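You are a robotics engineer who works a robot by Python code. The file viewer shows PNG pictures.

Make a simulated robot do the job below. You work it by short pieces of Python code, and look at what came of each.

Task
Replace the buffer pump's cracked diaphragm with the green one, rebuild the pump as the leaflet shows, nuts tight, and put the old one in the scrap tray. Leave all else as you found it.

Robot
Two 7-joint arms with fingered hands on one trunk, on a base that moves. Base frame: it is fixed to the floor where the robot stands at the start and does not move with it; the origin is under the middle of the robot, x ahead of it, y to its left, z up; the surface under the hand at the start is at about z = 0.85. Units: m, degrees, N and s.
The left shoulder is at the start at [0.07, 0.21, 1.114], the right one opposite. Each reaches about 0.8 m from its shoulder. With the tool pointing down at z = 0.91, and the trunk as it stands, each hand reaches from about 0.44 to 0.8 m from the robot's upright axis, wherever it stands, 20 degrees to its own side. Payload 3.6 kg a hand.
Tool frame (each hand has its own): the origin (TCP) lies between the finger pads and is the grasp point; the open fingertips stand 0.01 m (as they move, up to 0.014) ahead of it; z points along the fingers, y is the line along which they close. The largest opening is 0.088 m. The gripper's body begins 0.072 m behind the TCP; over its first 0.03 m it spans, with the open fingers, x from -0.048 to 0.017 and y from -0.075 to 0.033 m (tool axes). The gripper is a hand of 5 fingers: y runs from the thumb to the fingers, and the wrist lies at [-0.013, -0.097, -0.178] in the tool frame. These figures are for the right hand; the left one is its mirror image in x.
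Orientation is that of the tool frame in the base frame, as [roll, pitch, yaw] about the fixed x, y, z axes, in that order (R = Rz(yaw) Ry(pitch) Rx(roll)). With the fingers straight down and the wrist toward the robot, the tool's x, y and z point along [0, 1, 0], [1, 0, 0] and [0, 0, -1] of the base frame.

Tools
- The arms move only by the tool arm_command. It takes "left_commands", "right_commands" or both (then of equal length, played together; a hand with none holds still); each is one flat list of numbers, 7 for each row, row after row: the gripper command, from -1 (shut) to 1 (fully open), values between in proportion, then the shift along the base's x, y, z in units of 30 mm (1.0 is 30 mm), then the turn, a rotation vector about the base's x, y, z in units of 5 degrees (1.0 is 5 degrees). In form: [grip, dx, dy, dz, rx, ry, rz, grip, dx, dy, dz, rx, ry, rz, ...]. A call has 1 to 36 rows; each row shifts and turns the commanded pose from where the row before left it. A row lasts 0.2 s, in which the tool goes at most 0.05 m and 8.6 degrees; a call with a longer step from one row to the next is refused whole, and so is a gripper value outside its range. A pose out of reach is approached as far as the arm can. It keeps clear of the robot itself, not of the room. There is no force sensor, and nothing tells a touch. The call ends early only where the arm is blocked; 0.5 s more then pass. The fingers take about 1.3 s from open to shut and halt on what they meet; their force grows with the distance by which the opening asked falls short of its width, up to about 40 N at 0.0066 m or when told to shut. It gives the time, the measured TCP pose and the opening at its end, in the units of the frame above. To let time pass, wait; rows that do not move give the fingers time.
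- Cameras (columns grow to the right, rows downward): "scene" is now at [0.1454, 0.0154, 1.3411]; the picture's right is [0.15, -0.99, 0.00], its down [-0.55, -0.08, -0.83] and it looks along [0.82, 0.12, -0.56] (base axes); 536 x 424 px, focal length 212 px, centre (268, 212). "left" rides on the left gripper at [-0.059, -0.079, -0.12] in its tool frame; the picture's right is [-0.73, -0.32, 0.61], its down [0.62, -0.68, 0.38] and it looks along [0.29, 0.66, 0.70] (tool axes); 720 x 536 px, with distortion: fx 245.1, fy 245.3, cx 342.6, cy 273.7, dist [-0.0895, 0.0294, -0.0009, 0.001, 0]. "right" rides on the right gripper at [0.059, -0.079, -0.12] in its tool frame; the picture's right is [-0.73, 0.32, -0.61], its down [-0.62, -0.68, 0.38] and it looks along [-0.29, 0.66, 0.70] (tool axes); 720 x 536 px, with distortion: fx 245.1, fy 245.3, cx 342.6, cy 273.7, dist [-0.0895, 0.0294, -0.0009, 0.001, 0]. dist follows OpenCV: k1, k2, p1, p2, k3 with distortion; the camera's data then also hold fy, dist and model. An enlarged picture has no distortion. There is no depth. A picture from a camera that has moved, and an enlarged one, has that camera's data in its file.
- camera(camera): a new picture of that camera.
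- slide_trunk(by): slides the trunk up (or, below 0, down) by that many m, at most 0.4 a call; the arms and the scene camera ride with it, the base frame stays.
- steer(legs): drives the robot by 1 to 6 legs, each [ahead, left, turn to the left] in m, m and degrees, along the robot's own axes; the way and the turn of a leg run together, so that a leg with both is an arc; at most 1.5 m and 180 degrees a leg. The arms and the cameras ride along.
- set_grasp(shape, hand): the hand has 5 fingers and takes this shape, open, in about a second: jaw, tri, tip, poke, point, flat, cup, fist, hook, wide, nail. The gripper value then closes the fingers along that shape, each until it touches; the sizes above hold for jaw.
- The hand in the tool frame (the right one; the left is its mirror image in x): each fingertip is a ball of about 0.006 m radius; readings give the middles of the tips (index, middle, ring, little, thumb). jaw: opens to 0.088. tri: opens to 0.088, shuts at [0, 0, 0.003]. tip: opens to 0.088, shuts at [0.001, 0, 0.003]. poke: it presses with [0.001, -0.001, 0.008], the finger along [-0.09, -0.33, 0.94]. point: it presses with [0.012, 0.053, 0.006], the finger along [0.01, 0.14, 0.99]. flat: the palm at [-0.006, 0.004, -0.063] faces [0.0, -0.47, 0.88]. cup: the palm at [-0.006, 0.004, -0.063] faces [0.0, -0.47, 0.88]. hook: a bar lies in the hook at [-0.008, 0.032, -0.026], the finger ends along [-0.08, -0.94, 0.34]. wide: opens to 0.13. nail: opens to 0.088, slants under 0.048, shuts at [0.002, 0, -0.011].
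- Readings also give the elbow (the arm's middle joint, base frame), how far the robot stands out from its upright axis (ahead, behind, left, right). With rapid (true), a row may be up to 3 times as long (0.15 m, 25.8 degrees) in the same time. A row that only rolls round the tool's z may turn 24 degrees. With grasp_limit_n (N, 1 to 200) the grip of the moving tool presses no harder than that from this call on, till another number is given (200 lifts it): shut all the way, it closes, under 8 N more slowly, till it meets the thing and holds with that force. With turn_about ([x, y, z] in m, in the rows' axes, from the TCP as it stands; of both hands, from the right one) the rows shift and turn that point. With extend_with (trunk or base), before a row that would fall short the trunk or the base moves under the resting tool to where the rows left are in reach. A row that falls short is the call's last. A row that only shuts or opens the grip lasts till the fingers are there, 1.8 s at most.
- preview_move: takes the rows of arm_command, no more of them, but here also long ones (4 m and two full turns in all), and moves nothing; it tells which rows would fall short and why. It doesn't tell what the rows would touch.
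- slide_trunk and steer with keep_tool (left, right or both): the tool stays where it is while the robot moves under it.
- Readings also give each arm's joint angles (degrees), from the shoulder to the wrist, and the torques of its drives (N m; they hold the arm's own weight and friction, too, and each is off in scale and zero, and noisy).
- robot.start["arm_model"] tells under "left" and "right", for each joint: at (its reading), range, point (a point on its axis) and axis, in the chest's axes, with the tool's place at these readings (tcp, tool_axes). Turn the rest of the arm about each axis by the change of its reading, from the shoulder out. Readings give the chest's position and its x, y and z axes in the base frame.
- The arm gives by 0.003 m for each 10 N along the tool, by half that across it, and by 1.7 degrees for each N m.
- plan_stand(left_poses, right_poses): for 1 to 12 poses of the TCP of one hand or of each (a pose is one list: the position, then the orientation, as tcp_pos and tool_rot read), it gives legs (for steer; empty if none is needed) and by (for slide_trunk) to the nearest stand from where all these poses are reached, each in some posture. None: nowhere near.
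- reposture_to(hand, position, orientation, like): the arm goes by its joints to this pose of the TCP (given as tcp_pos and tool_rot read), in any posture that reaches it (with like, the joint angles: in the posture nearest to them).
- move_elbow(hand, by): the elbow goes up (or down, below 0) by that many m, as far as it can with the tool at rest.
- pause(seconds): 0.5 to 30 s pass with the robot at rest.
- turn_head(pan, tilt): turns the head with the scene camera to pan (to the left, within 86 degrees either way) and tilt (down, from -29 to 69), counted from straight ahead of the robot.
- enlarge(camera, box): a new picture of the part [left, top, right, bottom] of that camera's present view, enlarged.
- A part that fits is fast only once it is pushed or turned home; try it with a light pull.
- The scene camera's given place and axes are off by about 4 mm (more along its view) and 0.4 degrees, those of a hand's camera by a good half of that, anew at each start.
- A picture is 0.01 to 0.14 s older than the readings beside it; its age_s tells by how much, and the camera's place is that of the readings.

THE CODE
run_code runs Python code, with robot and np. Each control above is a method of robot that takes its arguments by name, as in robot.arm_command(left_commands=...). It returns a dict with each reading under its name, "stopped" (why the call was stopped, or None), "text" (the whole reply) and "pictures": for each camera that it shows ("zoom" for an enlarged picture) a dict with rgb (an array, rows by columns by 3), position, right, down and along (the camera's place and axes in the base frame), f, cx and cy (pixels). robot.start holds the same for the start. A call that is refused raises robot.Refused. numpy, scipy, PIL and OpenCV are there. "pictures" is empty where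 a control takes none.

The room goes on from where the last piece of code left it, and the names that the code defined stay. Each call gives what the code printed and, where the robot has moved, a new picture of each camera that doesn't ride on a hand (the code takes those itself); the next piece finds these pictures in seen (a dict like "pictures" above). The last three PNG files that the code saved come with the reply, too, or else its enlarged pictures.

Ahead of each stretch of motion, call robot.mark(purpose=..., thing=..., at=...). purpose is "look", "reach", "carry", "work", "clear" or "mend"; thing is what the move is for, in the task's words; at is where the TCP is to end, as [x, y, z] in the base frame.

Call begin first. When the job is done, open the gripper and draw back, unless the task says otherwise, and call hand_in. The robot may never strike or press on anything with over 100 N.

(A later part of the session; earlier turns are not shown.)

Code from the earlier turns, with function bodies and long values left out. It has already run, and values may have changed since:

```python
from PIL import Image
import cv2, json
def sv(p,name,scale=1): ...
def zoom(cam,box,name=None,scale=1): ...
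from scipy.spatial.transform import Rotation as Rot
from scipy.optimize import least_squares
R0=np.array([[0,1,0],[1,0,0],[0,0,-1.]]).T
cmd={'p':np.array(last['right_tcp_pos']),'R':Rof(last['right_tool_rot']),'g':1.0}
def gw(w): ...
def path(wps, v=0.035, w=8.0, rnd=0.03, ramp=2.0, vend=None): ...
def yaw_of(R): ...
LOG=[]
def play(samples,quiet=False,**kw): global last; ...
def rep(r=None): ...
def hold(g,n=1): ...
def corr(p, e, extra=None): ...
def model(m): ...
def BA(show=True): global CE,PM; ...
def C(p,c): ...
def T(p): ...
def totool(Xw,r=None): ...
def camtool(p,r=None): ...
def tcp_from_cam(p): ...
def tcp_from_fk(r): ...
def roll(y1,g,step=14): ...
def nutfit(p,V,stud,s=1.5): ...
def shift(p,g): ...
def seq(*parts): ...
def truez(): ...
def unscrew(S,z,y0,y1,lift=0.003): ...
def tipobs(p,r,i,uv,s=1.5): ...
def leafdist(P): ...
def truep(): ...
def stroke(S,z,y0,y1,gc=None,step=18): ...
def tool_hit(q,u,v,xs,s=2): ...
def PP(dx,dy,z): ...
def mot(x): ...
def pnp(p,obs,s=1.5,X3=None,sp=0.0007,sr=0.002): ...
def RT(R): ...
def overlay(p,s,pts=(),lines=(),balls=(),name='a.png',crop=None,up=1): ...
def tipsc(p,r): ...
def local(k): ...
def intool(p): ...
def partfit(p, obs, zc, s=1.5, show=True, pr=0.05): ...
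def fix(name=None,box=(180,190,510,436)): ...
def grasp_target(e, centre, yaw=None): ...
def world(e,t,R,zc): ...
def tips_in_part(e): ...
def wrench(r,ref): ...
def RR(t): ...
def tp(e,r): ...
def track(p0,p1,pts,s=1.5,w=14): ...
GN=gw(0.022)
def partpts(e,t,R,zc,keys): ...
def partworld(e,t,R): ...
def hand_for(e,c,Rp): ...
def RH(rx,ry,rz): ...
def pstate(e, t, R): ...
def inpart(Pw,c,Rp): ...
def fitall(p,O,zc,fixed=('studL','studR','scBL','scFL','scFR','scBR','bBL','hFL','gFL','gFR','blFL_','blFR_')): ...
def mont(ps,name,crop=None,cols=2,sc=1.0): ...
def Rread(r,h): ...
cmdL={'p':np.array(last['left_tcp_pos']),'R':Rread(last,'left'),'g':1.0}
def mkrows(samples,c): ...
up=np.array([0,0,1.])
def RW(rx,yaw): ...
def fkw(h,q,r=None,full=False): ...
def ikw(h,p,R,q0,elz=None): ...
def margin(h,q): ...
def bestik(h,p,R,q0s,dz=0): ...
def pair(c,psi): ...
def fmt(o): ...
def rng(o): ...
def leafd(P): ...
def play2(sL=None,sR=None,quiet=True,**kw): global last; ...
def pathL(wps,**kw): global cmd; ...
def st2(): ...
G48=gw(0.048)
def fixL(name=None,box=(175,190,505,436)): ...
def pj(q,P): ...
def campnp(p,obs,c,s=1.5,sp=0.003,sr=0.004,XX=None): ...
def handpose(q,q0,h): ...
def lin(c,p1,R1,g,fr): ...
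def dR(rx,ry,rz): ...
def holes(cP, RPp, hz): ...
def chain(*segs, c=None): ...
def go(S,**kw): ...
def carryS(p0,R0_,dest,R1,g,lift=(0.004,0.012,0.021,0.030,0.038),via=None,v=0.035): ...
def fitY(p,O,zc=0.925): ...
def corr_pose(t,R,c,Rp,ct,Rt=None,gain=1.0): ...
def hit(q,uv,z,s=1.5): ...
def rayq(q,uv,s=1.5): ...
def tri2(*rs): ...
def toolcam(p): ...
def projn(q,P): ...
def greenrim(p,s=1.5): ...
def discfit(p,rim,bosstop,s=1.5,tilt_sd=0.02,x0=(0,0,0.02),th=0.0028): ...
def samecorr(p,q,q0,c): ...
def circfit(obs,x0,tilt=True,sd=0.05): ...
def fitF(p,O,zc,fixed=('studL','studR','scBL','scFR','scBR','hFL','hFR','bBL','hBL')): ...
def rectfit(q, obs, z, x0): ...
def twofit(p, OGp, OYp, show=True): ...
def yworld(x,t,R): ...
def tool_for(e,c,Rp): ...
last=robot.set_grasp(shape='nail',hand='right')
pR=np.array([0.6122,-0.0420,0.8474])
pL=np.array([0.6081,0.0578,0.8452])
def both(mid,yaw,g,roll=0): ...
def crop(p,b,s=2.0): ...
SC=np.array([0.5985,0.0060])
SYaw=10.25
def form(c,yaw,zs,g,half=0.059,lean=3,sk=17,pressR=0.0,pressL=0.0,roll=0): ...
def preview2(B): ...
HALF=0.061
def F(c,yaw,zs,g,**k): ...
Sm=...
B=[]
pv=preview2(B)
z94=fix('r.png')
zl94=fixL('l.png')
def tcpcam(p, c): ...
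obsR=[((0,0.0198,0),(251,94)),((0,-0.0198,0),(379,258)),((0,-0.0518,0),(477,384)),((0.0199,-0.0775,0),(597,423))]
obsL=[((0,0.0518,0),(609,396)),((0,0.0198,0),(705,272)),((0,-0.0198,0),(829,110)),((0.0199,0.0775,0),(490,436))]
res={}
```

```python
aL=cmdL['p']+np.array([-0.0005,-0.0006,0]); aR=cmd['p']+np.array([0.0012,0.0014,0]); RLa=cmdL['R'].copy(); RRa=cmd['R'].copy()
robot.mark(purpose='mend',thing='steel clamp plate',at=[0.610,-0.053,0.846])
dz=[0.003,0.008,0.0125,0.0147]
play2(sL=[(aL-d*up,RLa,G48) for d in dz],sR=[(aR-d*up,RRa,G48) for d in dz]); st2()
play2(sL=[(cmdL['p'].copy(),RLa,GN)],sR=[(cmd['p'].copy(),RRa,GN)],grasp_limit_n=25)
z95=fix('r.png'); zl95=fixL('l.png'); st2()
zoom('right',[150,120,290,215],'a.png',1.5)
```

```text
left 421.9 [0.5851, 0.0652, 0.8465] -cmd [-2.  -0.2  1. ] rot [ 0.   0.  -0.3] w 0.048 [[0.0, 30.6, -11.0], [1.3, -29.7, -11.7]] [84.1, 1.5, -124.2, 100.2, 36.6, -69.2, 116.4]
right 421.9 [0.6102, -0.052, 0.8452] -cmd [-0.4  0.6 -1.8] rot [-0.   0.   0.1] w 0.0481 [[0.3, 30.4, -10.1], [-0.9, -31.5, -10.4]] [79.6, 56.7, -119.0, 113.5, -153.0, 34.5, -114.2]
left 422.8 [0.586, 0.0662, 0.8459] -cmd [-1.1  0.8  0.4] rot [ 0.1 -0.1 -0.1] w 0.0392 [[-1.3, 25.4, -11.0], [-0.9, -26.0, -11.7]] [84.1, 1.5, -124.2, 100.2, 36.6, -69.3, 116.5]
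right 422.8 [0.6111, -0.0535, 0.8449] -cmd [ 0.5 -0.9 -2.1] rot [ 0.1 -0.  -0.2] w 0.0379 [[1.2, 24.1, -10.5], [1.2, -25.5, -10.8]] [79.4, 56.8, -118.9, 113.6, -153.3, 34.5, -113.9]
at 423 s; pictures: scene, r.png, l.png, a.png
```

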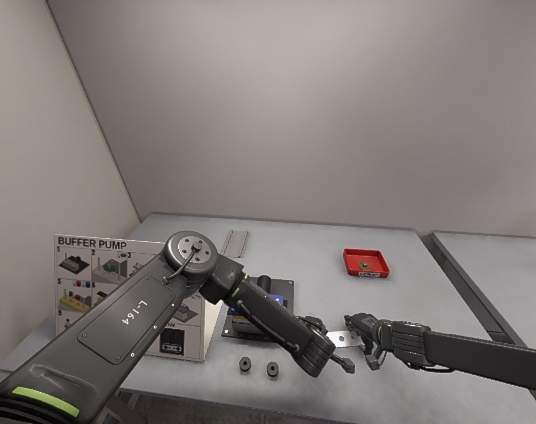

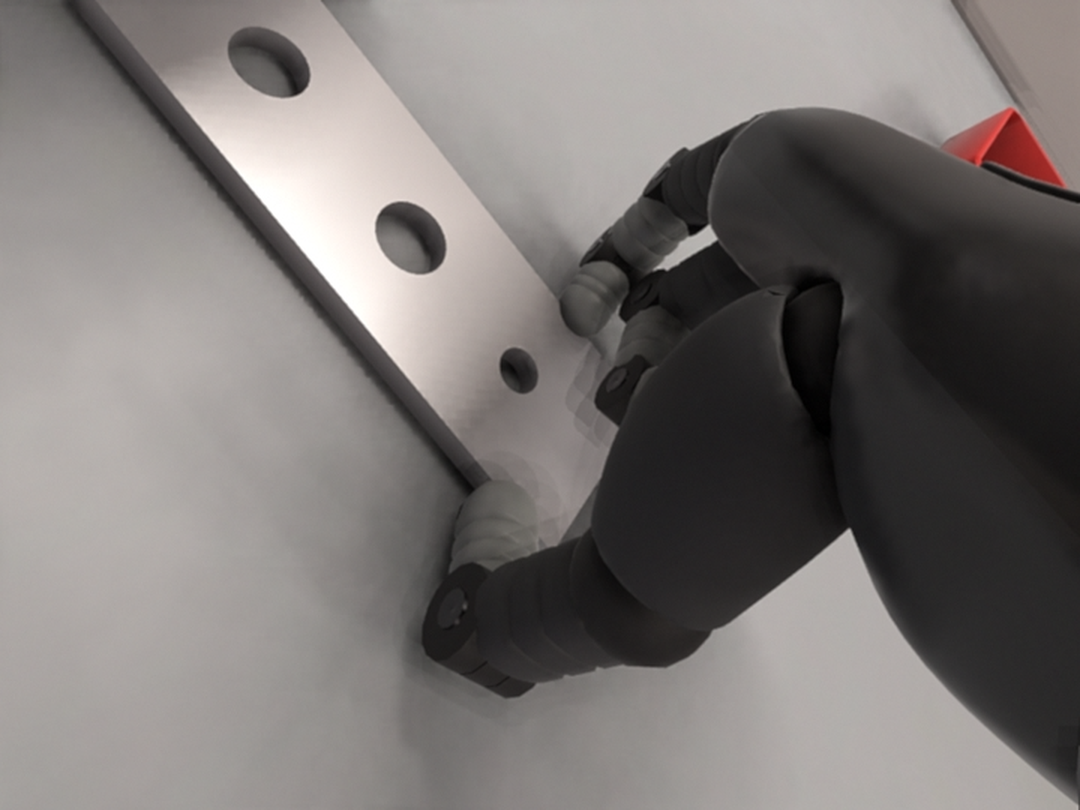

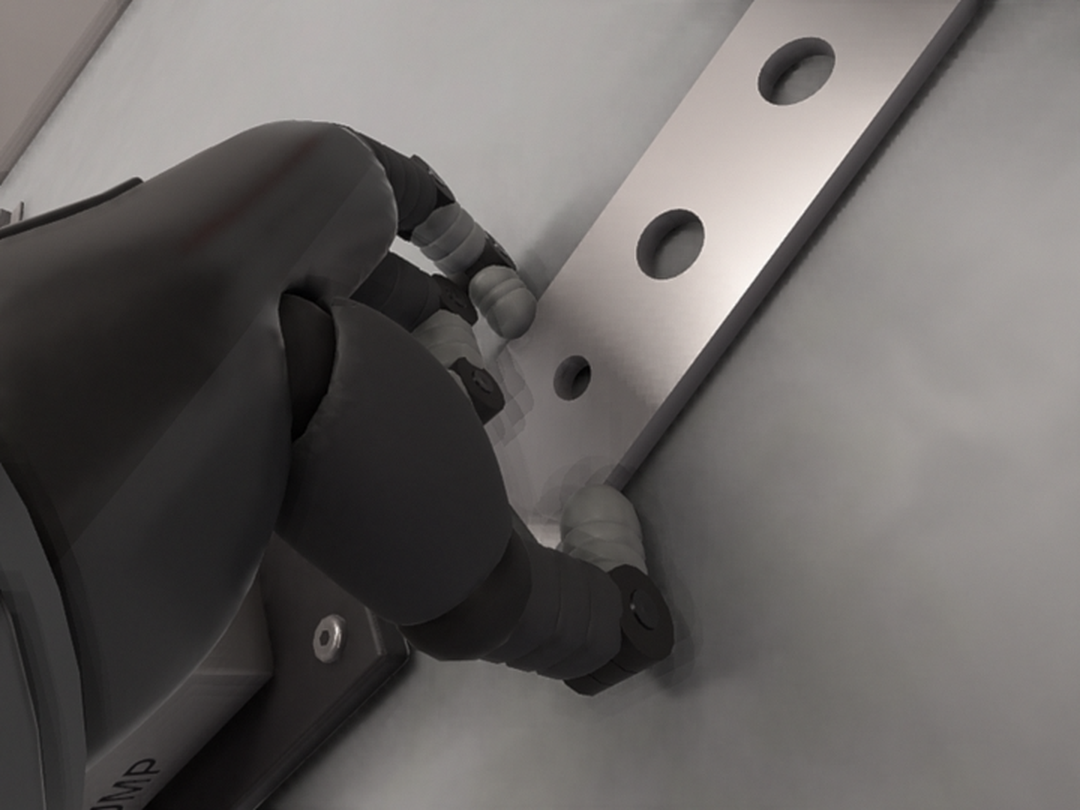

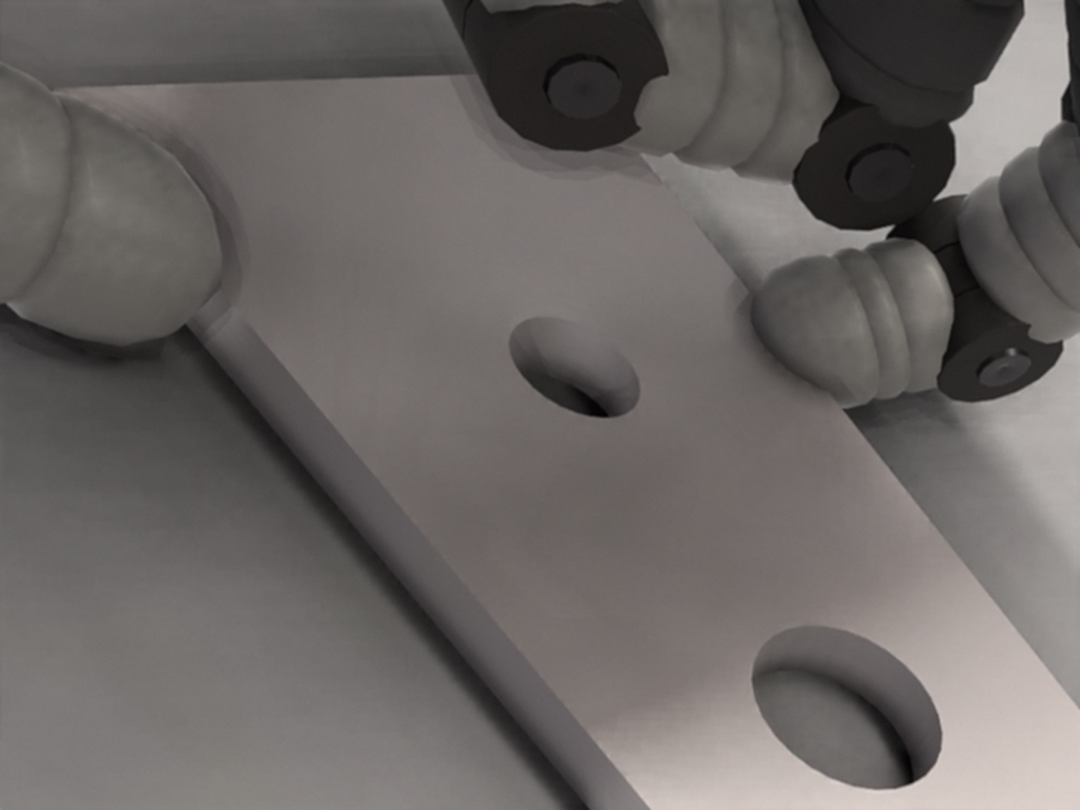

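```python
def trunk(by):
    global last
    z0=last['chest position'][2]
    last=robot.slide_trunk(by=by); LOG.append(last)
    if last['stopped']: print(last['text'])
    cmd['p']=cmd['p']+by*up; cmdL['p']=cmdL['p']+by*up
    print('chest rose',last['chest position'][2]-z0)
robot.mark(purpose='carry',thing='steel clamp plate',at=[0.611,-0.053,0.866])
ref95=last
trunk(0.02)
z96=fix('r.png'); zl96=fixL('l.png'); st2(); print(np.round(wrench(last,ref95),2))
def holefit(p,uv,rad,s=1.5):
    # centre of a hole's rim by edge points along rays
    g=cv2.GaussianBlur(cv2.cvtColor(np.asarray(p['rgb']).astype('uint8'),cv2.COLOR_RGB2GRAY).astype(float),(0,0),0.7)
    from scipy.ndimage import map_coordinates
    c=np.array(uv,float)/s; pts=[]
    for a in np.linspace(0,2*np.pi,72,endpoint=False):
        r=np.arange(rad*0.65,rad*1.35,0.25)/s; d=np.array([np.cos(a),np.sin(a)])
        v=map_coordinates(g,[c[1]+r*d[1],c[0]+r*d[0]],order=1); dv=np.gradient(v); k=np.argmax(dv)
        if dv[k]>0.25: pts.append(c+r[k]*d)
    pts=np.array(pts,np.float32); e=cv2.fitEllipse(pts)
    return np.round(np.array(e[0])*s,1),np.round(np.array(e[1])*s,1)
for p in(z95,z96): print(holefit(p,(410,238),36))
for p in(zl95,zl96): print(holefit(p,(670,244),35))
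Image.fromarray(np.vstack([np.hstack([crop(p,(220,110,430,370),2) for p in(z95,z96)]),np.hstack([crop(p,(300,110,510,370),2) for p in(zl95,zl96)])])).save('a.png')
```

```text
chest rose 0.018799999999999928
left 423.8 [0.5864, 0.0647, 0.8631] -cmd [-0.7 -0.7 -2.4] rot [0.1 0.1 0.3] w 0.0351 [[-1.3, 25.4, -11.0], [-1.4, -25.3, -10.1]] [84.6, 1.0, -125.0, 100.1, 36.9, -68.9, 117.4]
right 423.8 [0.6121, -0.052, 0.8637] -cmd [ 1.5  0.6 -3.3] rot [ 0.2  0.1 -0.2] w 0.0347 [[1.2, 24.1, -10.5], [2.6, -24.9, -10.4]] [78.4, 57.0, -117.9, 113.6, -153.4, 34.9, -114.2]
[-1.72  0.26  4.86  0.01 -0.05 -0.01]
(array([409.9, 237.4]), array([61.1, 80.8]))
(array([404.5, 239.1]), array([63.3, 80.8]))
(array([669.7, 243.7]), array([59.4, 78.1]))
(array([674.4, 247.5]), array([61.7, 77.9]))
at 424 s; pictures: scene, r.png, l.png, a.png
```

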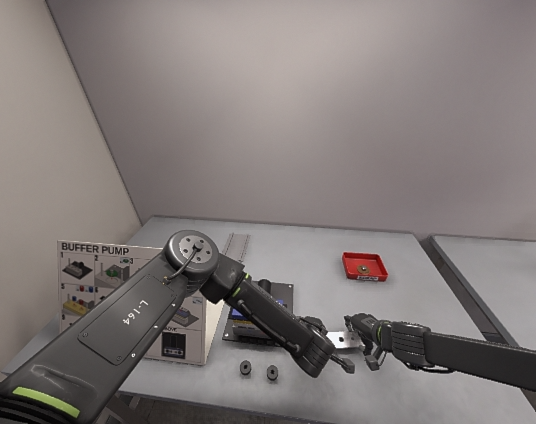

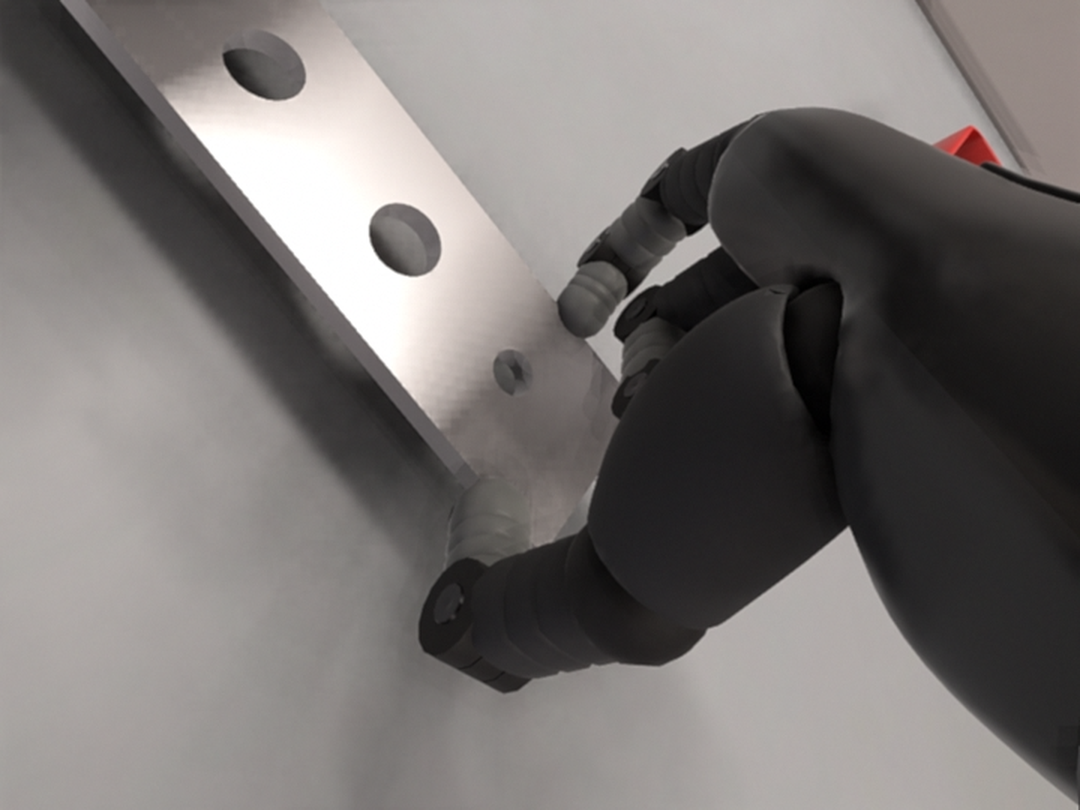

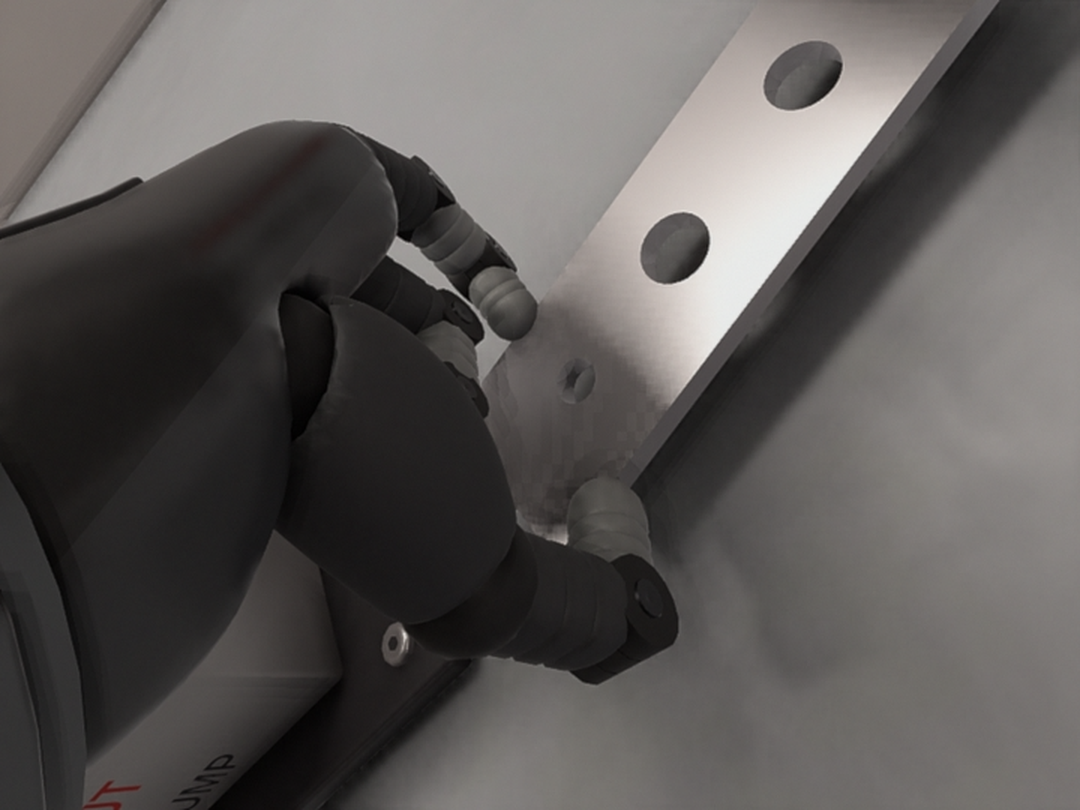

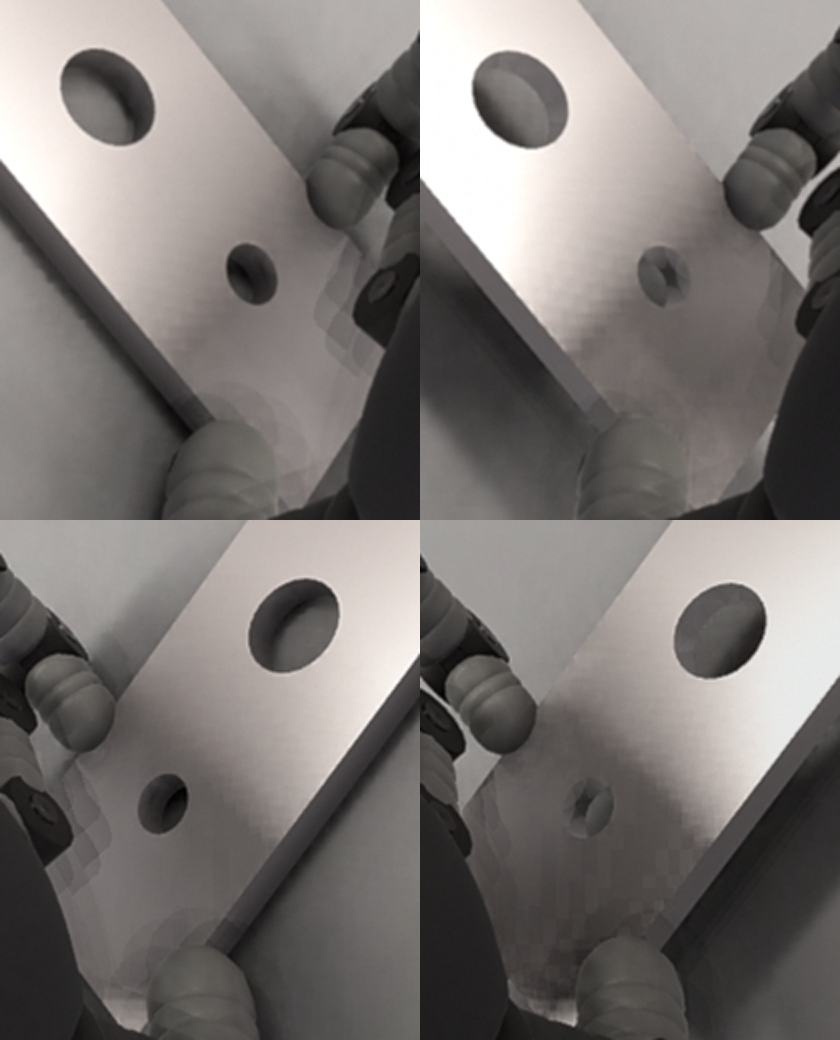

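```python
za96=zoom('right',[115,140,215,215],'a.png',1.5); zb96=zoom('left',[455,120,555,195],'b.png',1.5)
def platefit(p,c,obs,edges):
    q=C(p,c)
    def f(x):
        Rp=Rot.from_rotvec(x[3:]).as_matrix(); out=[]
        for L,u in obs: out+=list(pj(q,x[:3]+Rp@np.array(L))*1.5-np.array(u))
        for (A,B),u in edges:
            a=pj(q,x[:3]+Rp@np.array(A))*1.5;b=pj(q,x[:3]+Rp@np.array(B))*1.5;d=(b-a)/np.linalg.norm(b-a);w=np.array(u)-a
            out.append(d[0]*w[1]-d[1]*w[0])
        return out+[x[3]/0.03,x[4]/0.08]
    t=np.array(last[c+'_tcp_pos']); s=least_squares(f,np.r_[t[0],t[1]+(0.06 if c=='right' else -0.06),t[2]+0.01,0,0,0.15],x_scale=[1e-3]*3+[1e-2]*3)
    return s.x,np.sqrt(np.mean(s.fun**2))
FE=((-0.0199,0.07,0),(-0.0199,-0.07,0)); BE=((0.0199,0.07,0),(0.0199,-0.07,0))
sv(z96,'c.png',1.5)
```

```text
at 424 s; pictures: a.png, b.png, c.png
```

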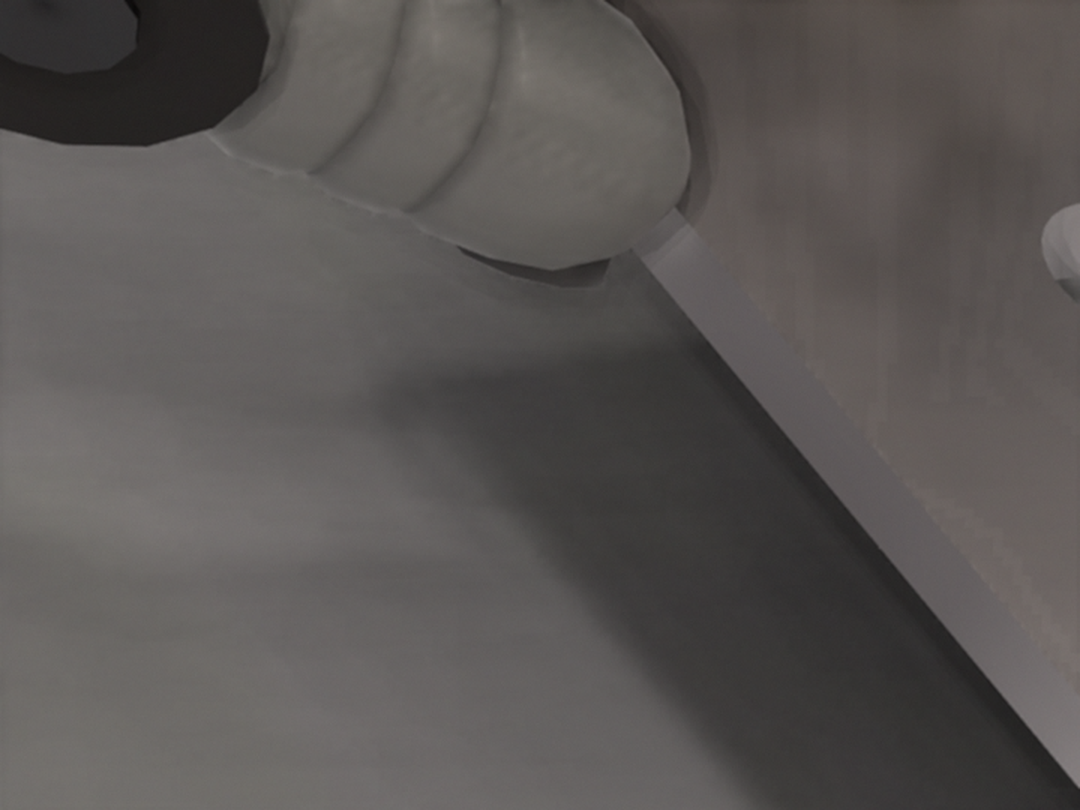

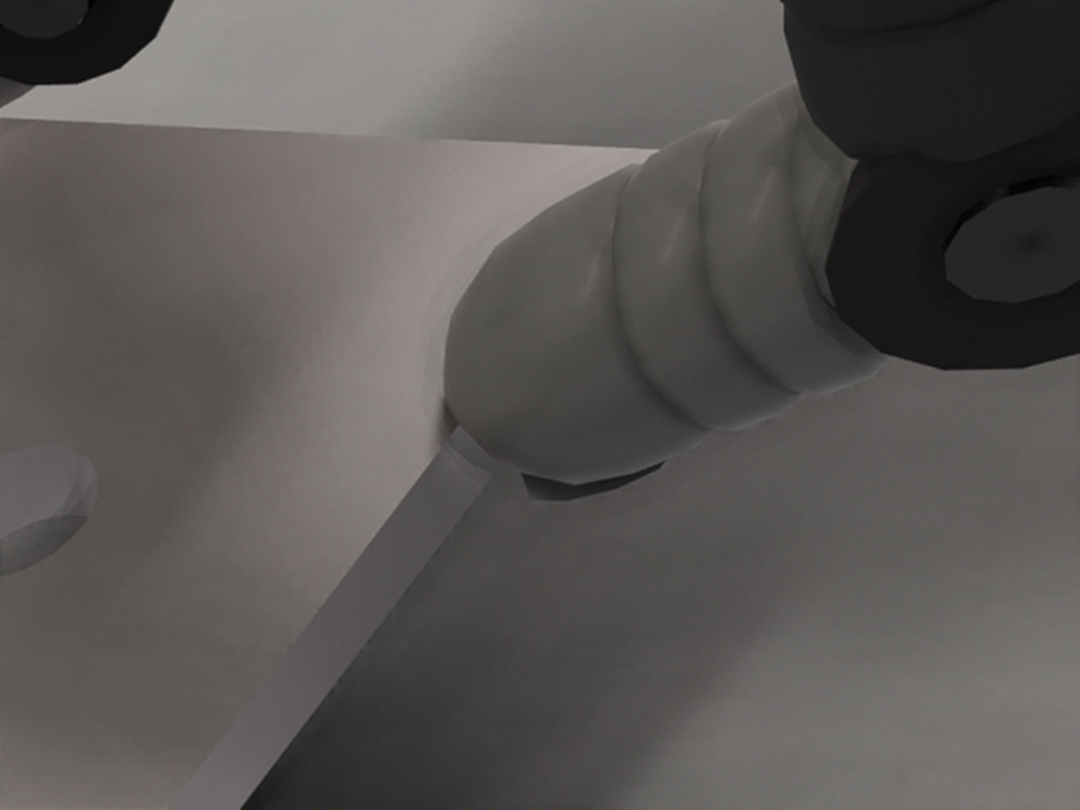

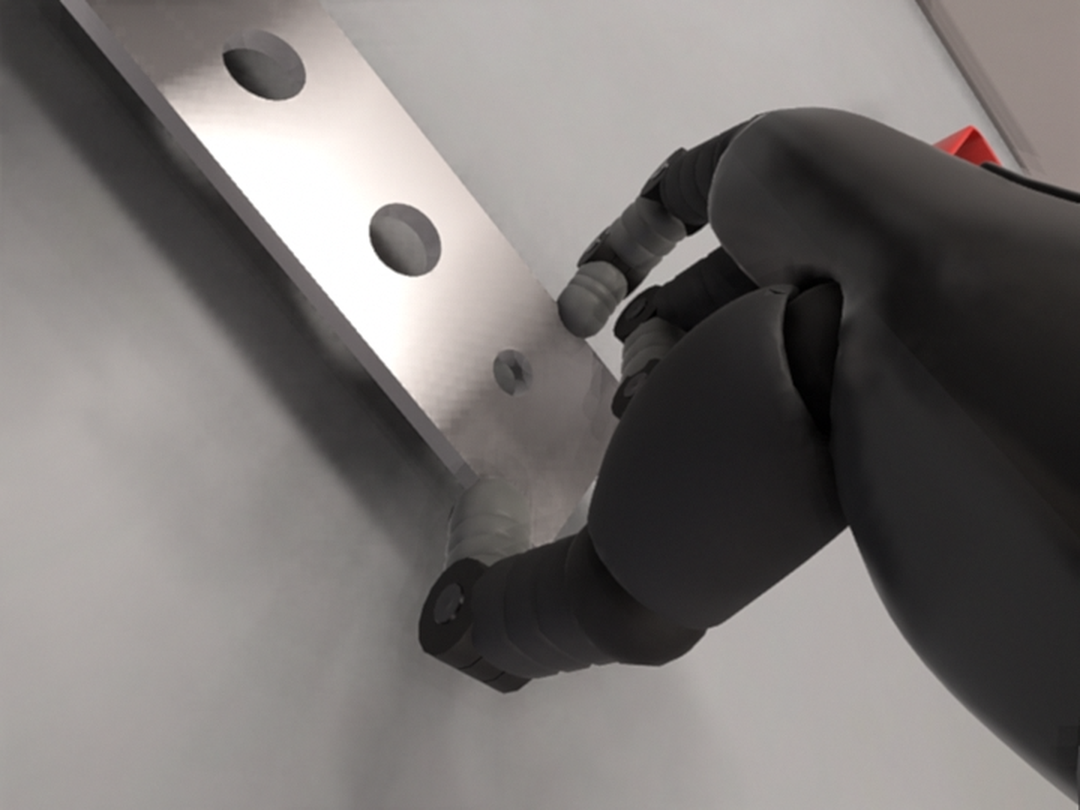

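```python
robot.mark(purpose='carry',thing='steel clamp plate',at=[0.611,-0.053,0.896])
trunk(0.03)
z97=fix('r.png'); zl97=fixL('l.png'); st2(); print(np.round(wrench(last,ref95),2))
for p in(z95,z96,z97): print(holefit(p,(406,239),36))
for p in(zl95,zl96,zl97): print(holefit(p,(673,246),35))
za97=zoom('right',[115,140,215,215]); zb97=zoom('left',[455,120,555,195])
Image.fromarray(np.vstack([np.hstack([crop(p,(280,0,620,320),1.6) for p in(za96,za97)]),np.hstack([crop(p,(200,140,540,460),1.6) for p in(zb96,zb97)])])).save('a.png')
```

```text
chest rose 0.029900000000000038
left 424.9 [0.5869, 0.0637, 0.8943] -cmd [-0.2 -1.7 -1.2] rot [ 0.1 -0.   0.2] w 0.0347 [[-1.3, 25.4, -11.0], [-1.4, -25.3, -10.1]] [84.6, 1.1, -124.9, 100.2, 36.9, -69.0, 117.4]
right 424.9 [0.6124, -0.0525, 0.894] -cmd [ 1.8  0.1 -3. ] rot [ 0.1  0.  -0.2] w 0.0347 [[1.2, 24.1, -10.5], [2.6, -24.9, -10.4]] [78.3, 57.1, -117.5, 113.7, -153.1, 35.0, -114.5]
[-2.26 -0.21  5.21 -0.   -0.01  0.05]
(array([409.9, 237.3]), array([61.3, 80.6]))
(array([404.4, 239.1]), array([63.3, 80.7]))
(array([404.3, 239.9]), array([63.3, 80.8]))
(array([669.7, 243.7]), array([59.2, 78.1]))
(array([674.3, 247.6]), array([61.8, 77.8]))
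(array([673.9, 246.5]), array([61.7, 78.2]))
at 425 s; pictures: scene, r.png, l.png, a.png
```

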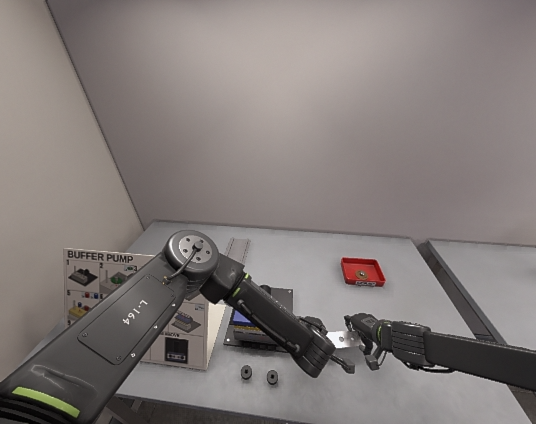

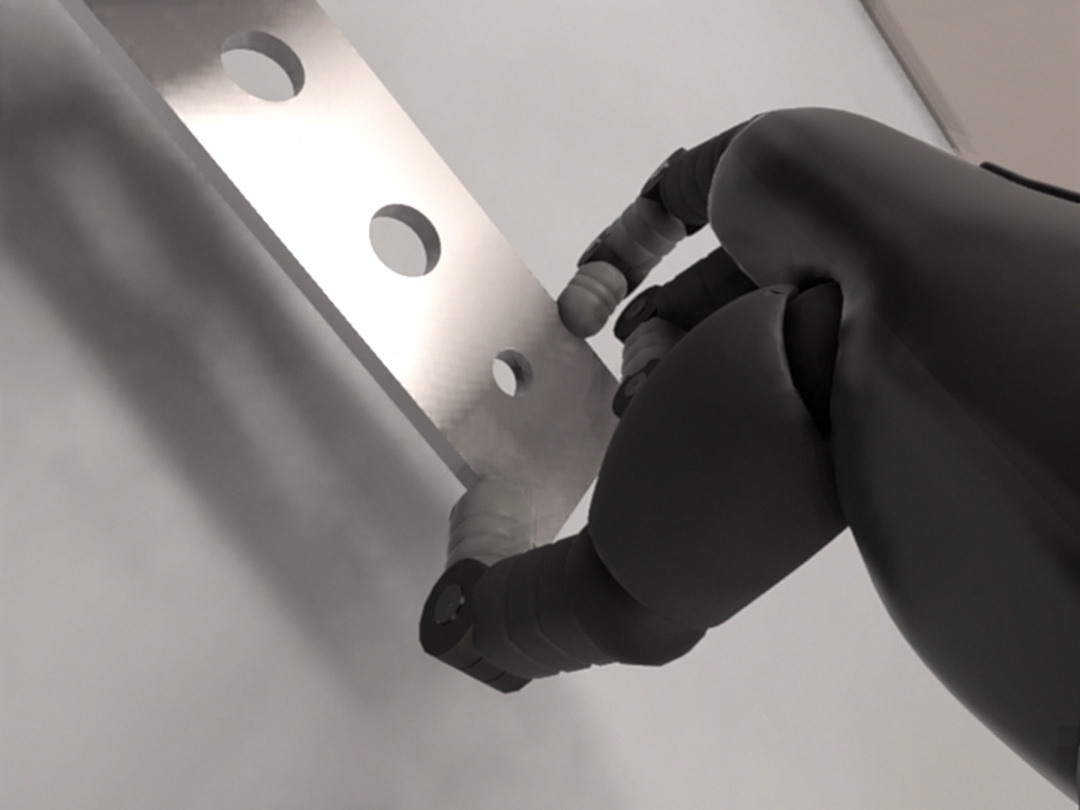

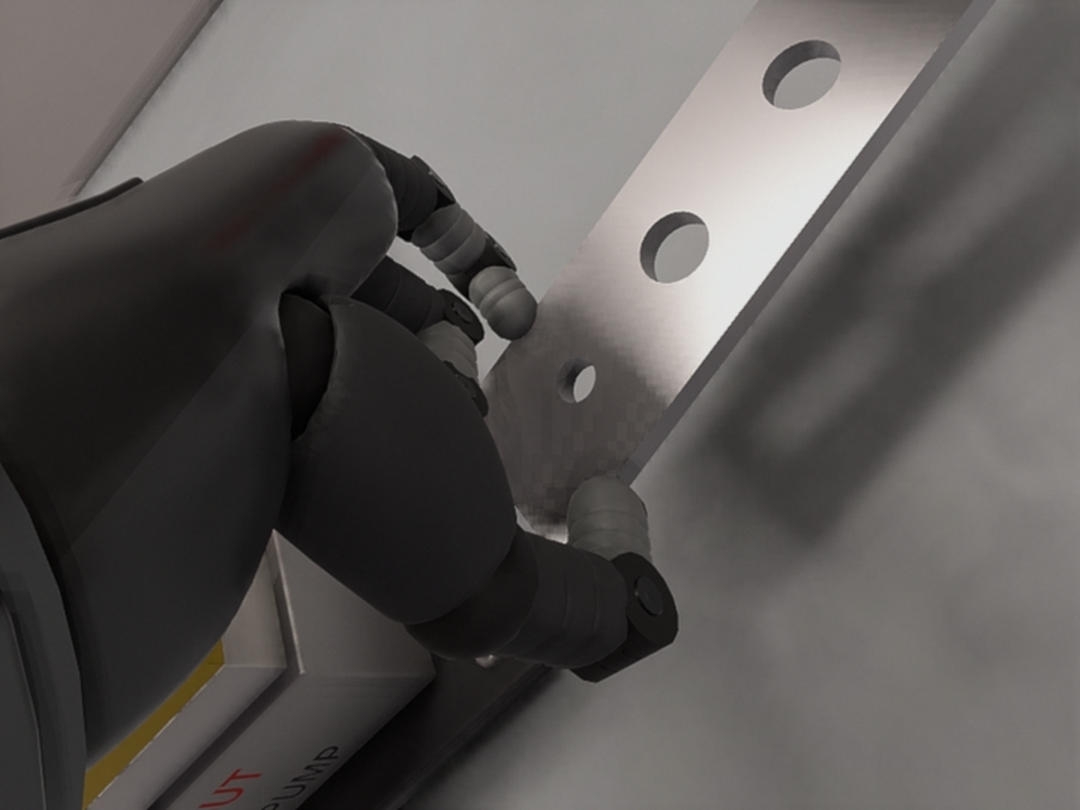

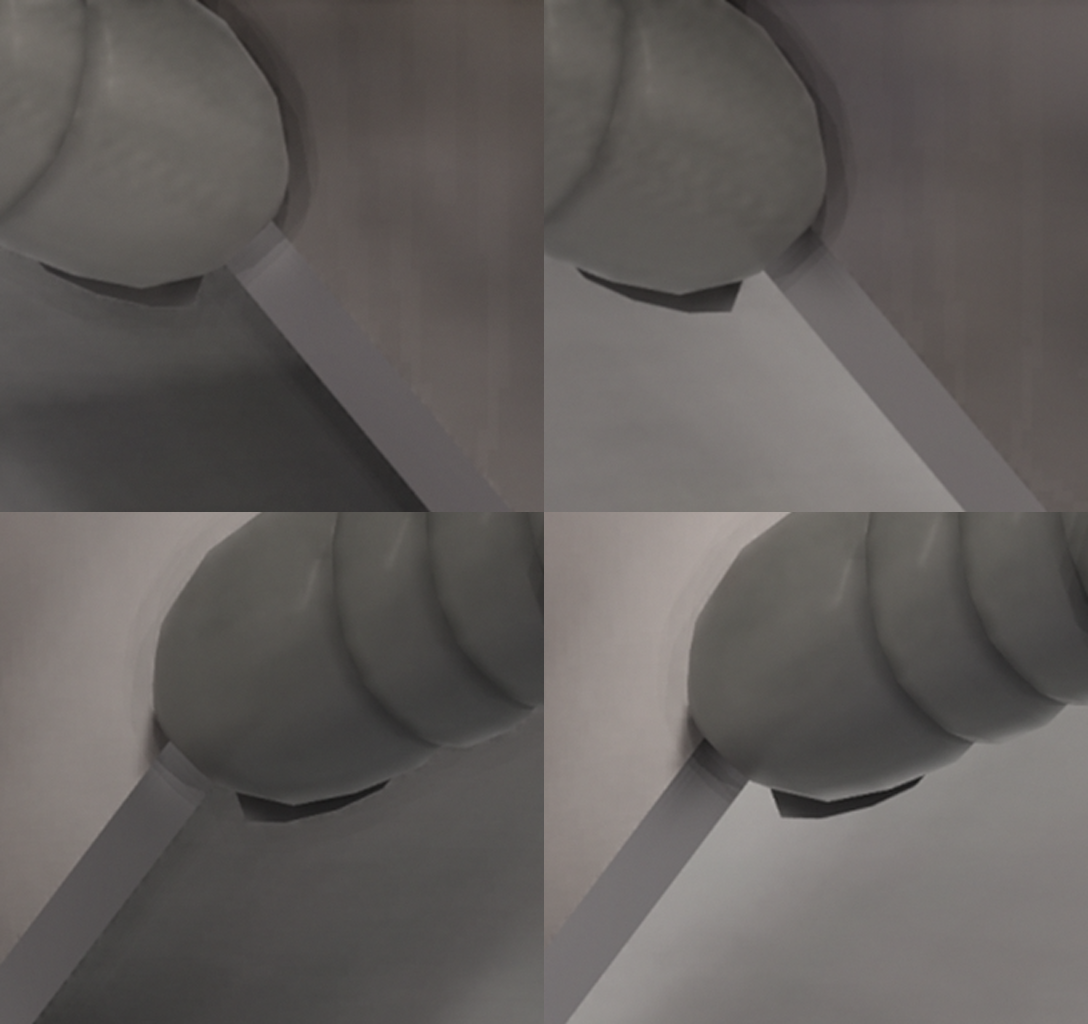

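```python
robot.mark(purpose='carry',thing='steel clamp plate',at=[0.618,0.16,0.99])
trunk(0.095)
CL0=dict(cmdL); CR0=dict(cmd); m0=(cmdL['p']+cmd['p'])/2
def rigid(m,yaw,roll=0,pitch=0,g=GN):
    D=Rot.from_euler('xyz',[roll,pitch,yaw],degrees=True).as_matrix()
    return (m+D@(CL0['p']-m0),D@CL0['R'],g),(m+D@(CR0['p']-m0),D@CR0['R'],g)
m1=np.array([0.6168,0.2209,m0[2]]); dyaw=1.33-10.5
def ease(n,r=3):
    k=np.arange(n)+0.5; sp=np.minimum(1,np.minimum(k/r,(n-k)/r)); return np.cumsum(sp)/sp.sum()
B=[rigid(m0+(m1-m0)*0.25*f,dyaw*0.4*f) for f in ease(8)]
pv=preview2(B+[rigid(m0+(m1-m0)*f,dyaw*min(1,0.15+f)) for f in np.linspace(0.3,1,8)]+[rigid(m1-0.036*up,dyaw)]); assert 'every row' in pv,pv
play2(sL=[b[0] for b in B],sR=[b[1] for b in B])
z98=fix('r.png'); zl98=fixL('l.png'); st2(); print(np.round(wrench(last,ref95),2))
for p in(z97,z98): print(holefit(p,(406,239),36))
for p in(zl97,zl98): print(holefit(p,(673,246),35))
za98=zoom('right',[115,140,215,215]); zb98=zoom('left',[455,120,555,195])
Image.fromarray(np.vstack([np.hstack([crop(p,(280,0,620,320),1.6) for p in(za97,za98)]),np.hstack([crop(p,(200,140,540,460),1.6) for p in(zb97,zb98)])])).save('a.png')
```

```text
chest rose 0.09400000000000008
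left 428.6 [0.5946, 0.1182, 0.9907] -cmd [-0.8 -1.5  0.2] rot [0.2 0.3 0.6] w 0.0347 [[0.2, 25.9, -9.7], [-0.4, -24.8, -11.9]] [81.6, 14.0, -122.2, 106.9, 29.5, -67.5, 109.6]
right 428.6 [0.6113, -0.0004, 0.9902] -cmd [ 0.1 -0.8 -1.8] rot [ 0.   0.2 -0.1] w 0.0337 [[0.8, 25.1, -9.9], [2.0, -24.2, -10.1]] [74.1, 49.1, -112.8, 114.4, -156.1, 45.5, -106.3]
[ 0.57  0.08  3.79 -0.05 -0.03  0.01]
(array([404.3, 239.9]), array([63.3, 80.8]))
(array([408.2, 237.3]), array([61.1, 80.6]))
(array([673.9, 246.5]), array([61.7, 78.2]))
(array([670.2, 245.2]), array([59.5, 77.1]))
at 429 s; pictures: scene, r.png, l.png, a.png
```

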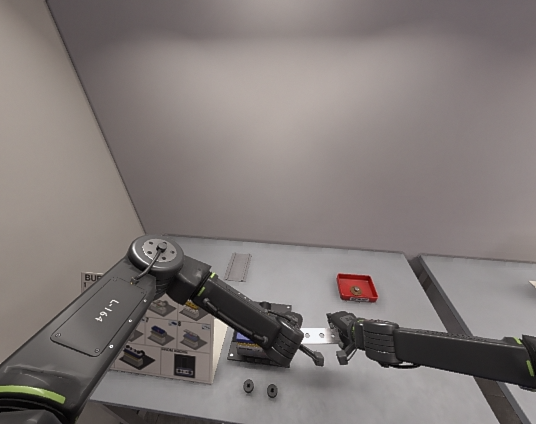

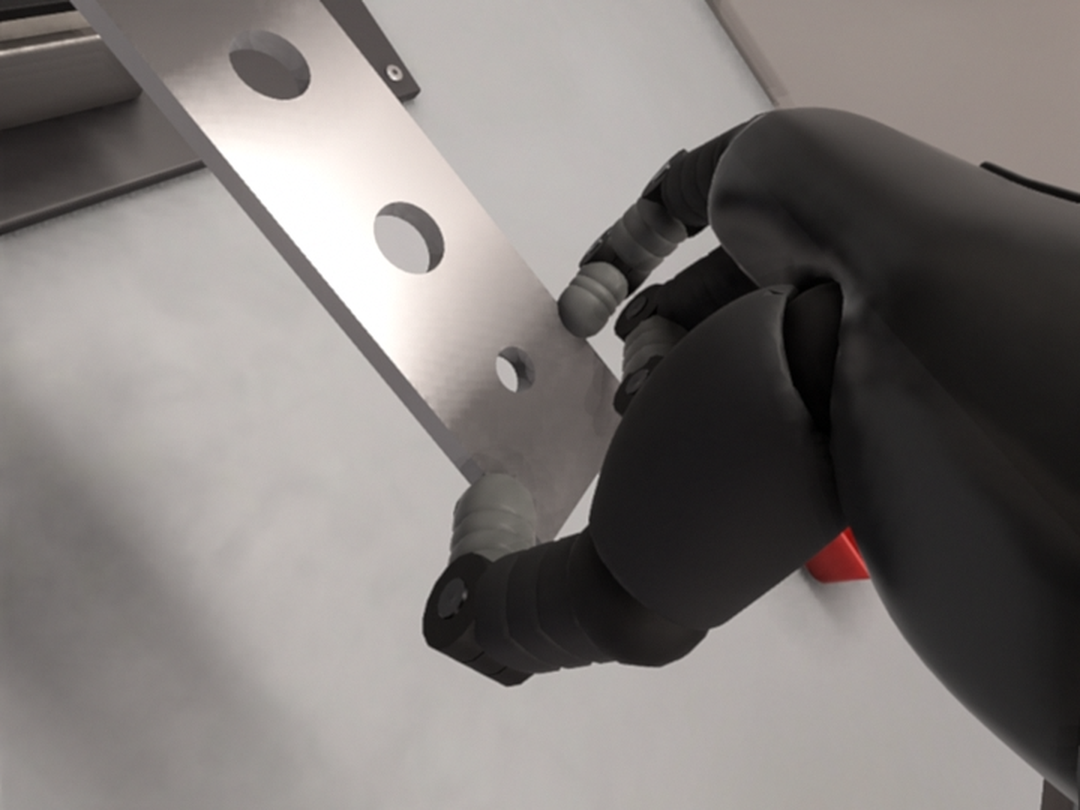

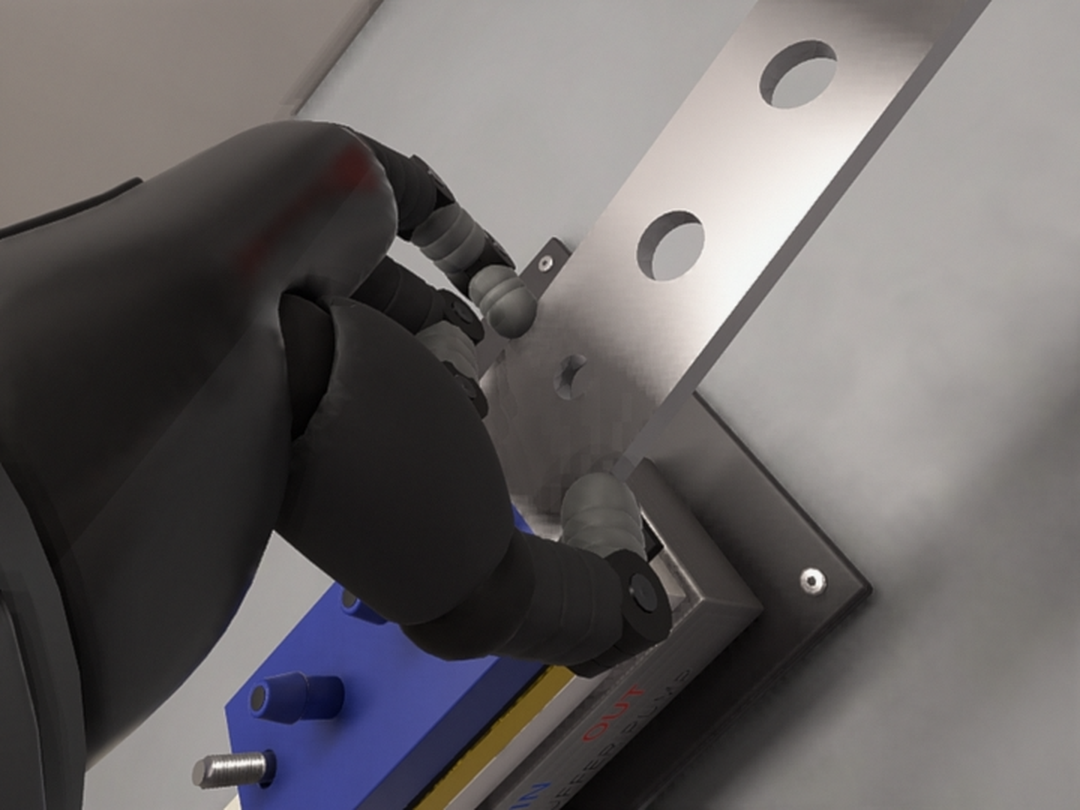

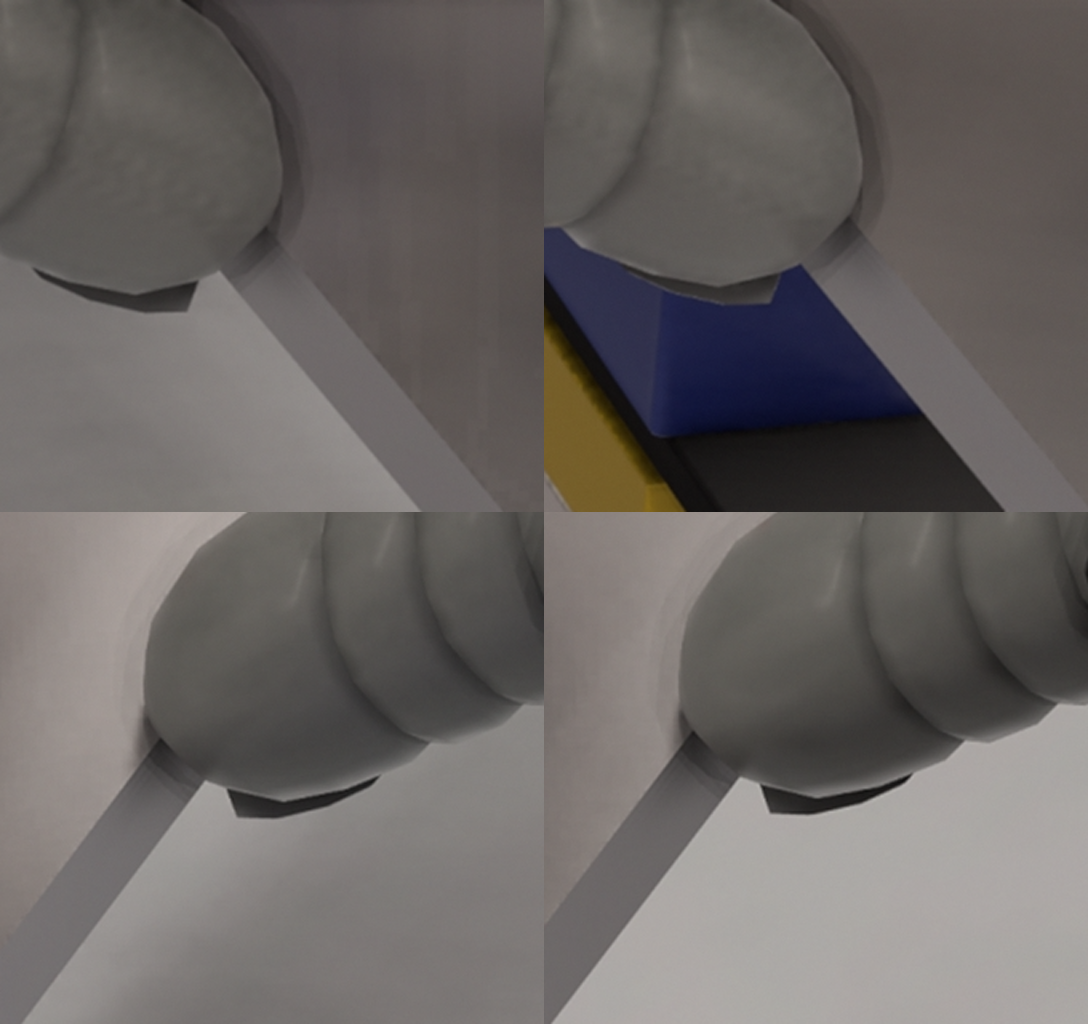

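```python
B=[]
for f in ease(16):
    B.append(rigid(m0+(m1-m0)*(0.25+0.75*f),dyaw*(0.4+0.6*f)))
B+=[rigid(m1-0.004*up,dyaw),rigid(m1-0.007*up,dyaw)]
play2(sL=[b[0] for b in B],sR=[b[1] for b in B])
z99=fix('r.png'); zl99=fixL('l.png'); st2()
print(holefit(z99,(406,239),36),holefit(zl99,(673,246),35))
za99=zoom('right',[115,140,215,215]); zb99=zoom('left',[455,120,555,195])
Image.fromarray(np.vstack([np.hstack([crop(p,(280,0,620,320),1.2) for p in(za98,za99)]),np.hstack([crop(p,(200,140,540,460),1.2) for p in(zb98,zb99)])])).save('a.png')
```

```text
left 432.7 [0.6163, 0.2812, 0.9838] -cmd [1.6 0.2 0.3] rot [ 0.1 -0.1  0.3] w 0.0334 [[-1.9, 24.2, -9.5], [0.4, -23.1, -12.3]] [83.3, 44.4, -126.1, 114.4, 18.8, -48.6, 93.5]
right 432.7 [0.619, 0.1611, 0.9828] -cmd [ 0.1  0.3 -2.2] rot [ 0.1  0.  -0.1] w 0.0331 [[3.0, 24.9, -9.4], [0.7, -22.2, -10.8]] [69.0, 20.3, -106.8, 101.6, -155.0, 63.5, -94.3]
(array([406.4, 232.8]), array([53.4, 78. ])) (array([672.1, 248.1]), array([51.5, 75.2]))
at 433 s; pictures: scene, r.png, l.png, a.png
```

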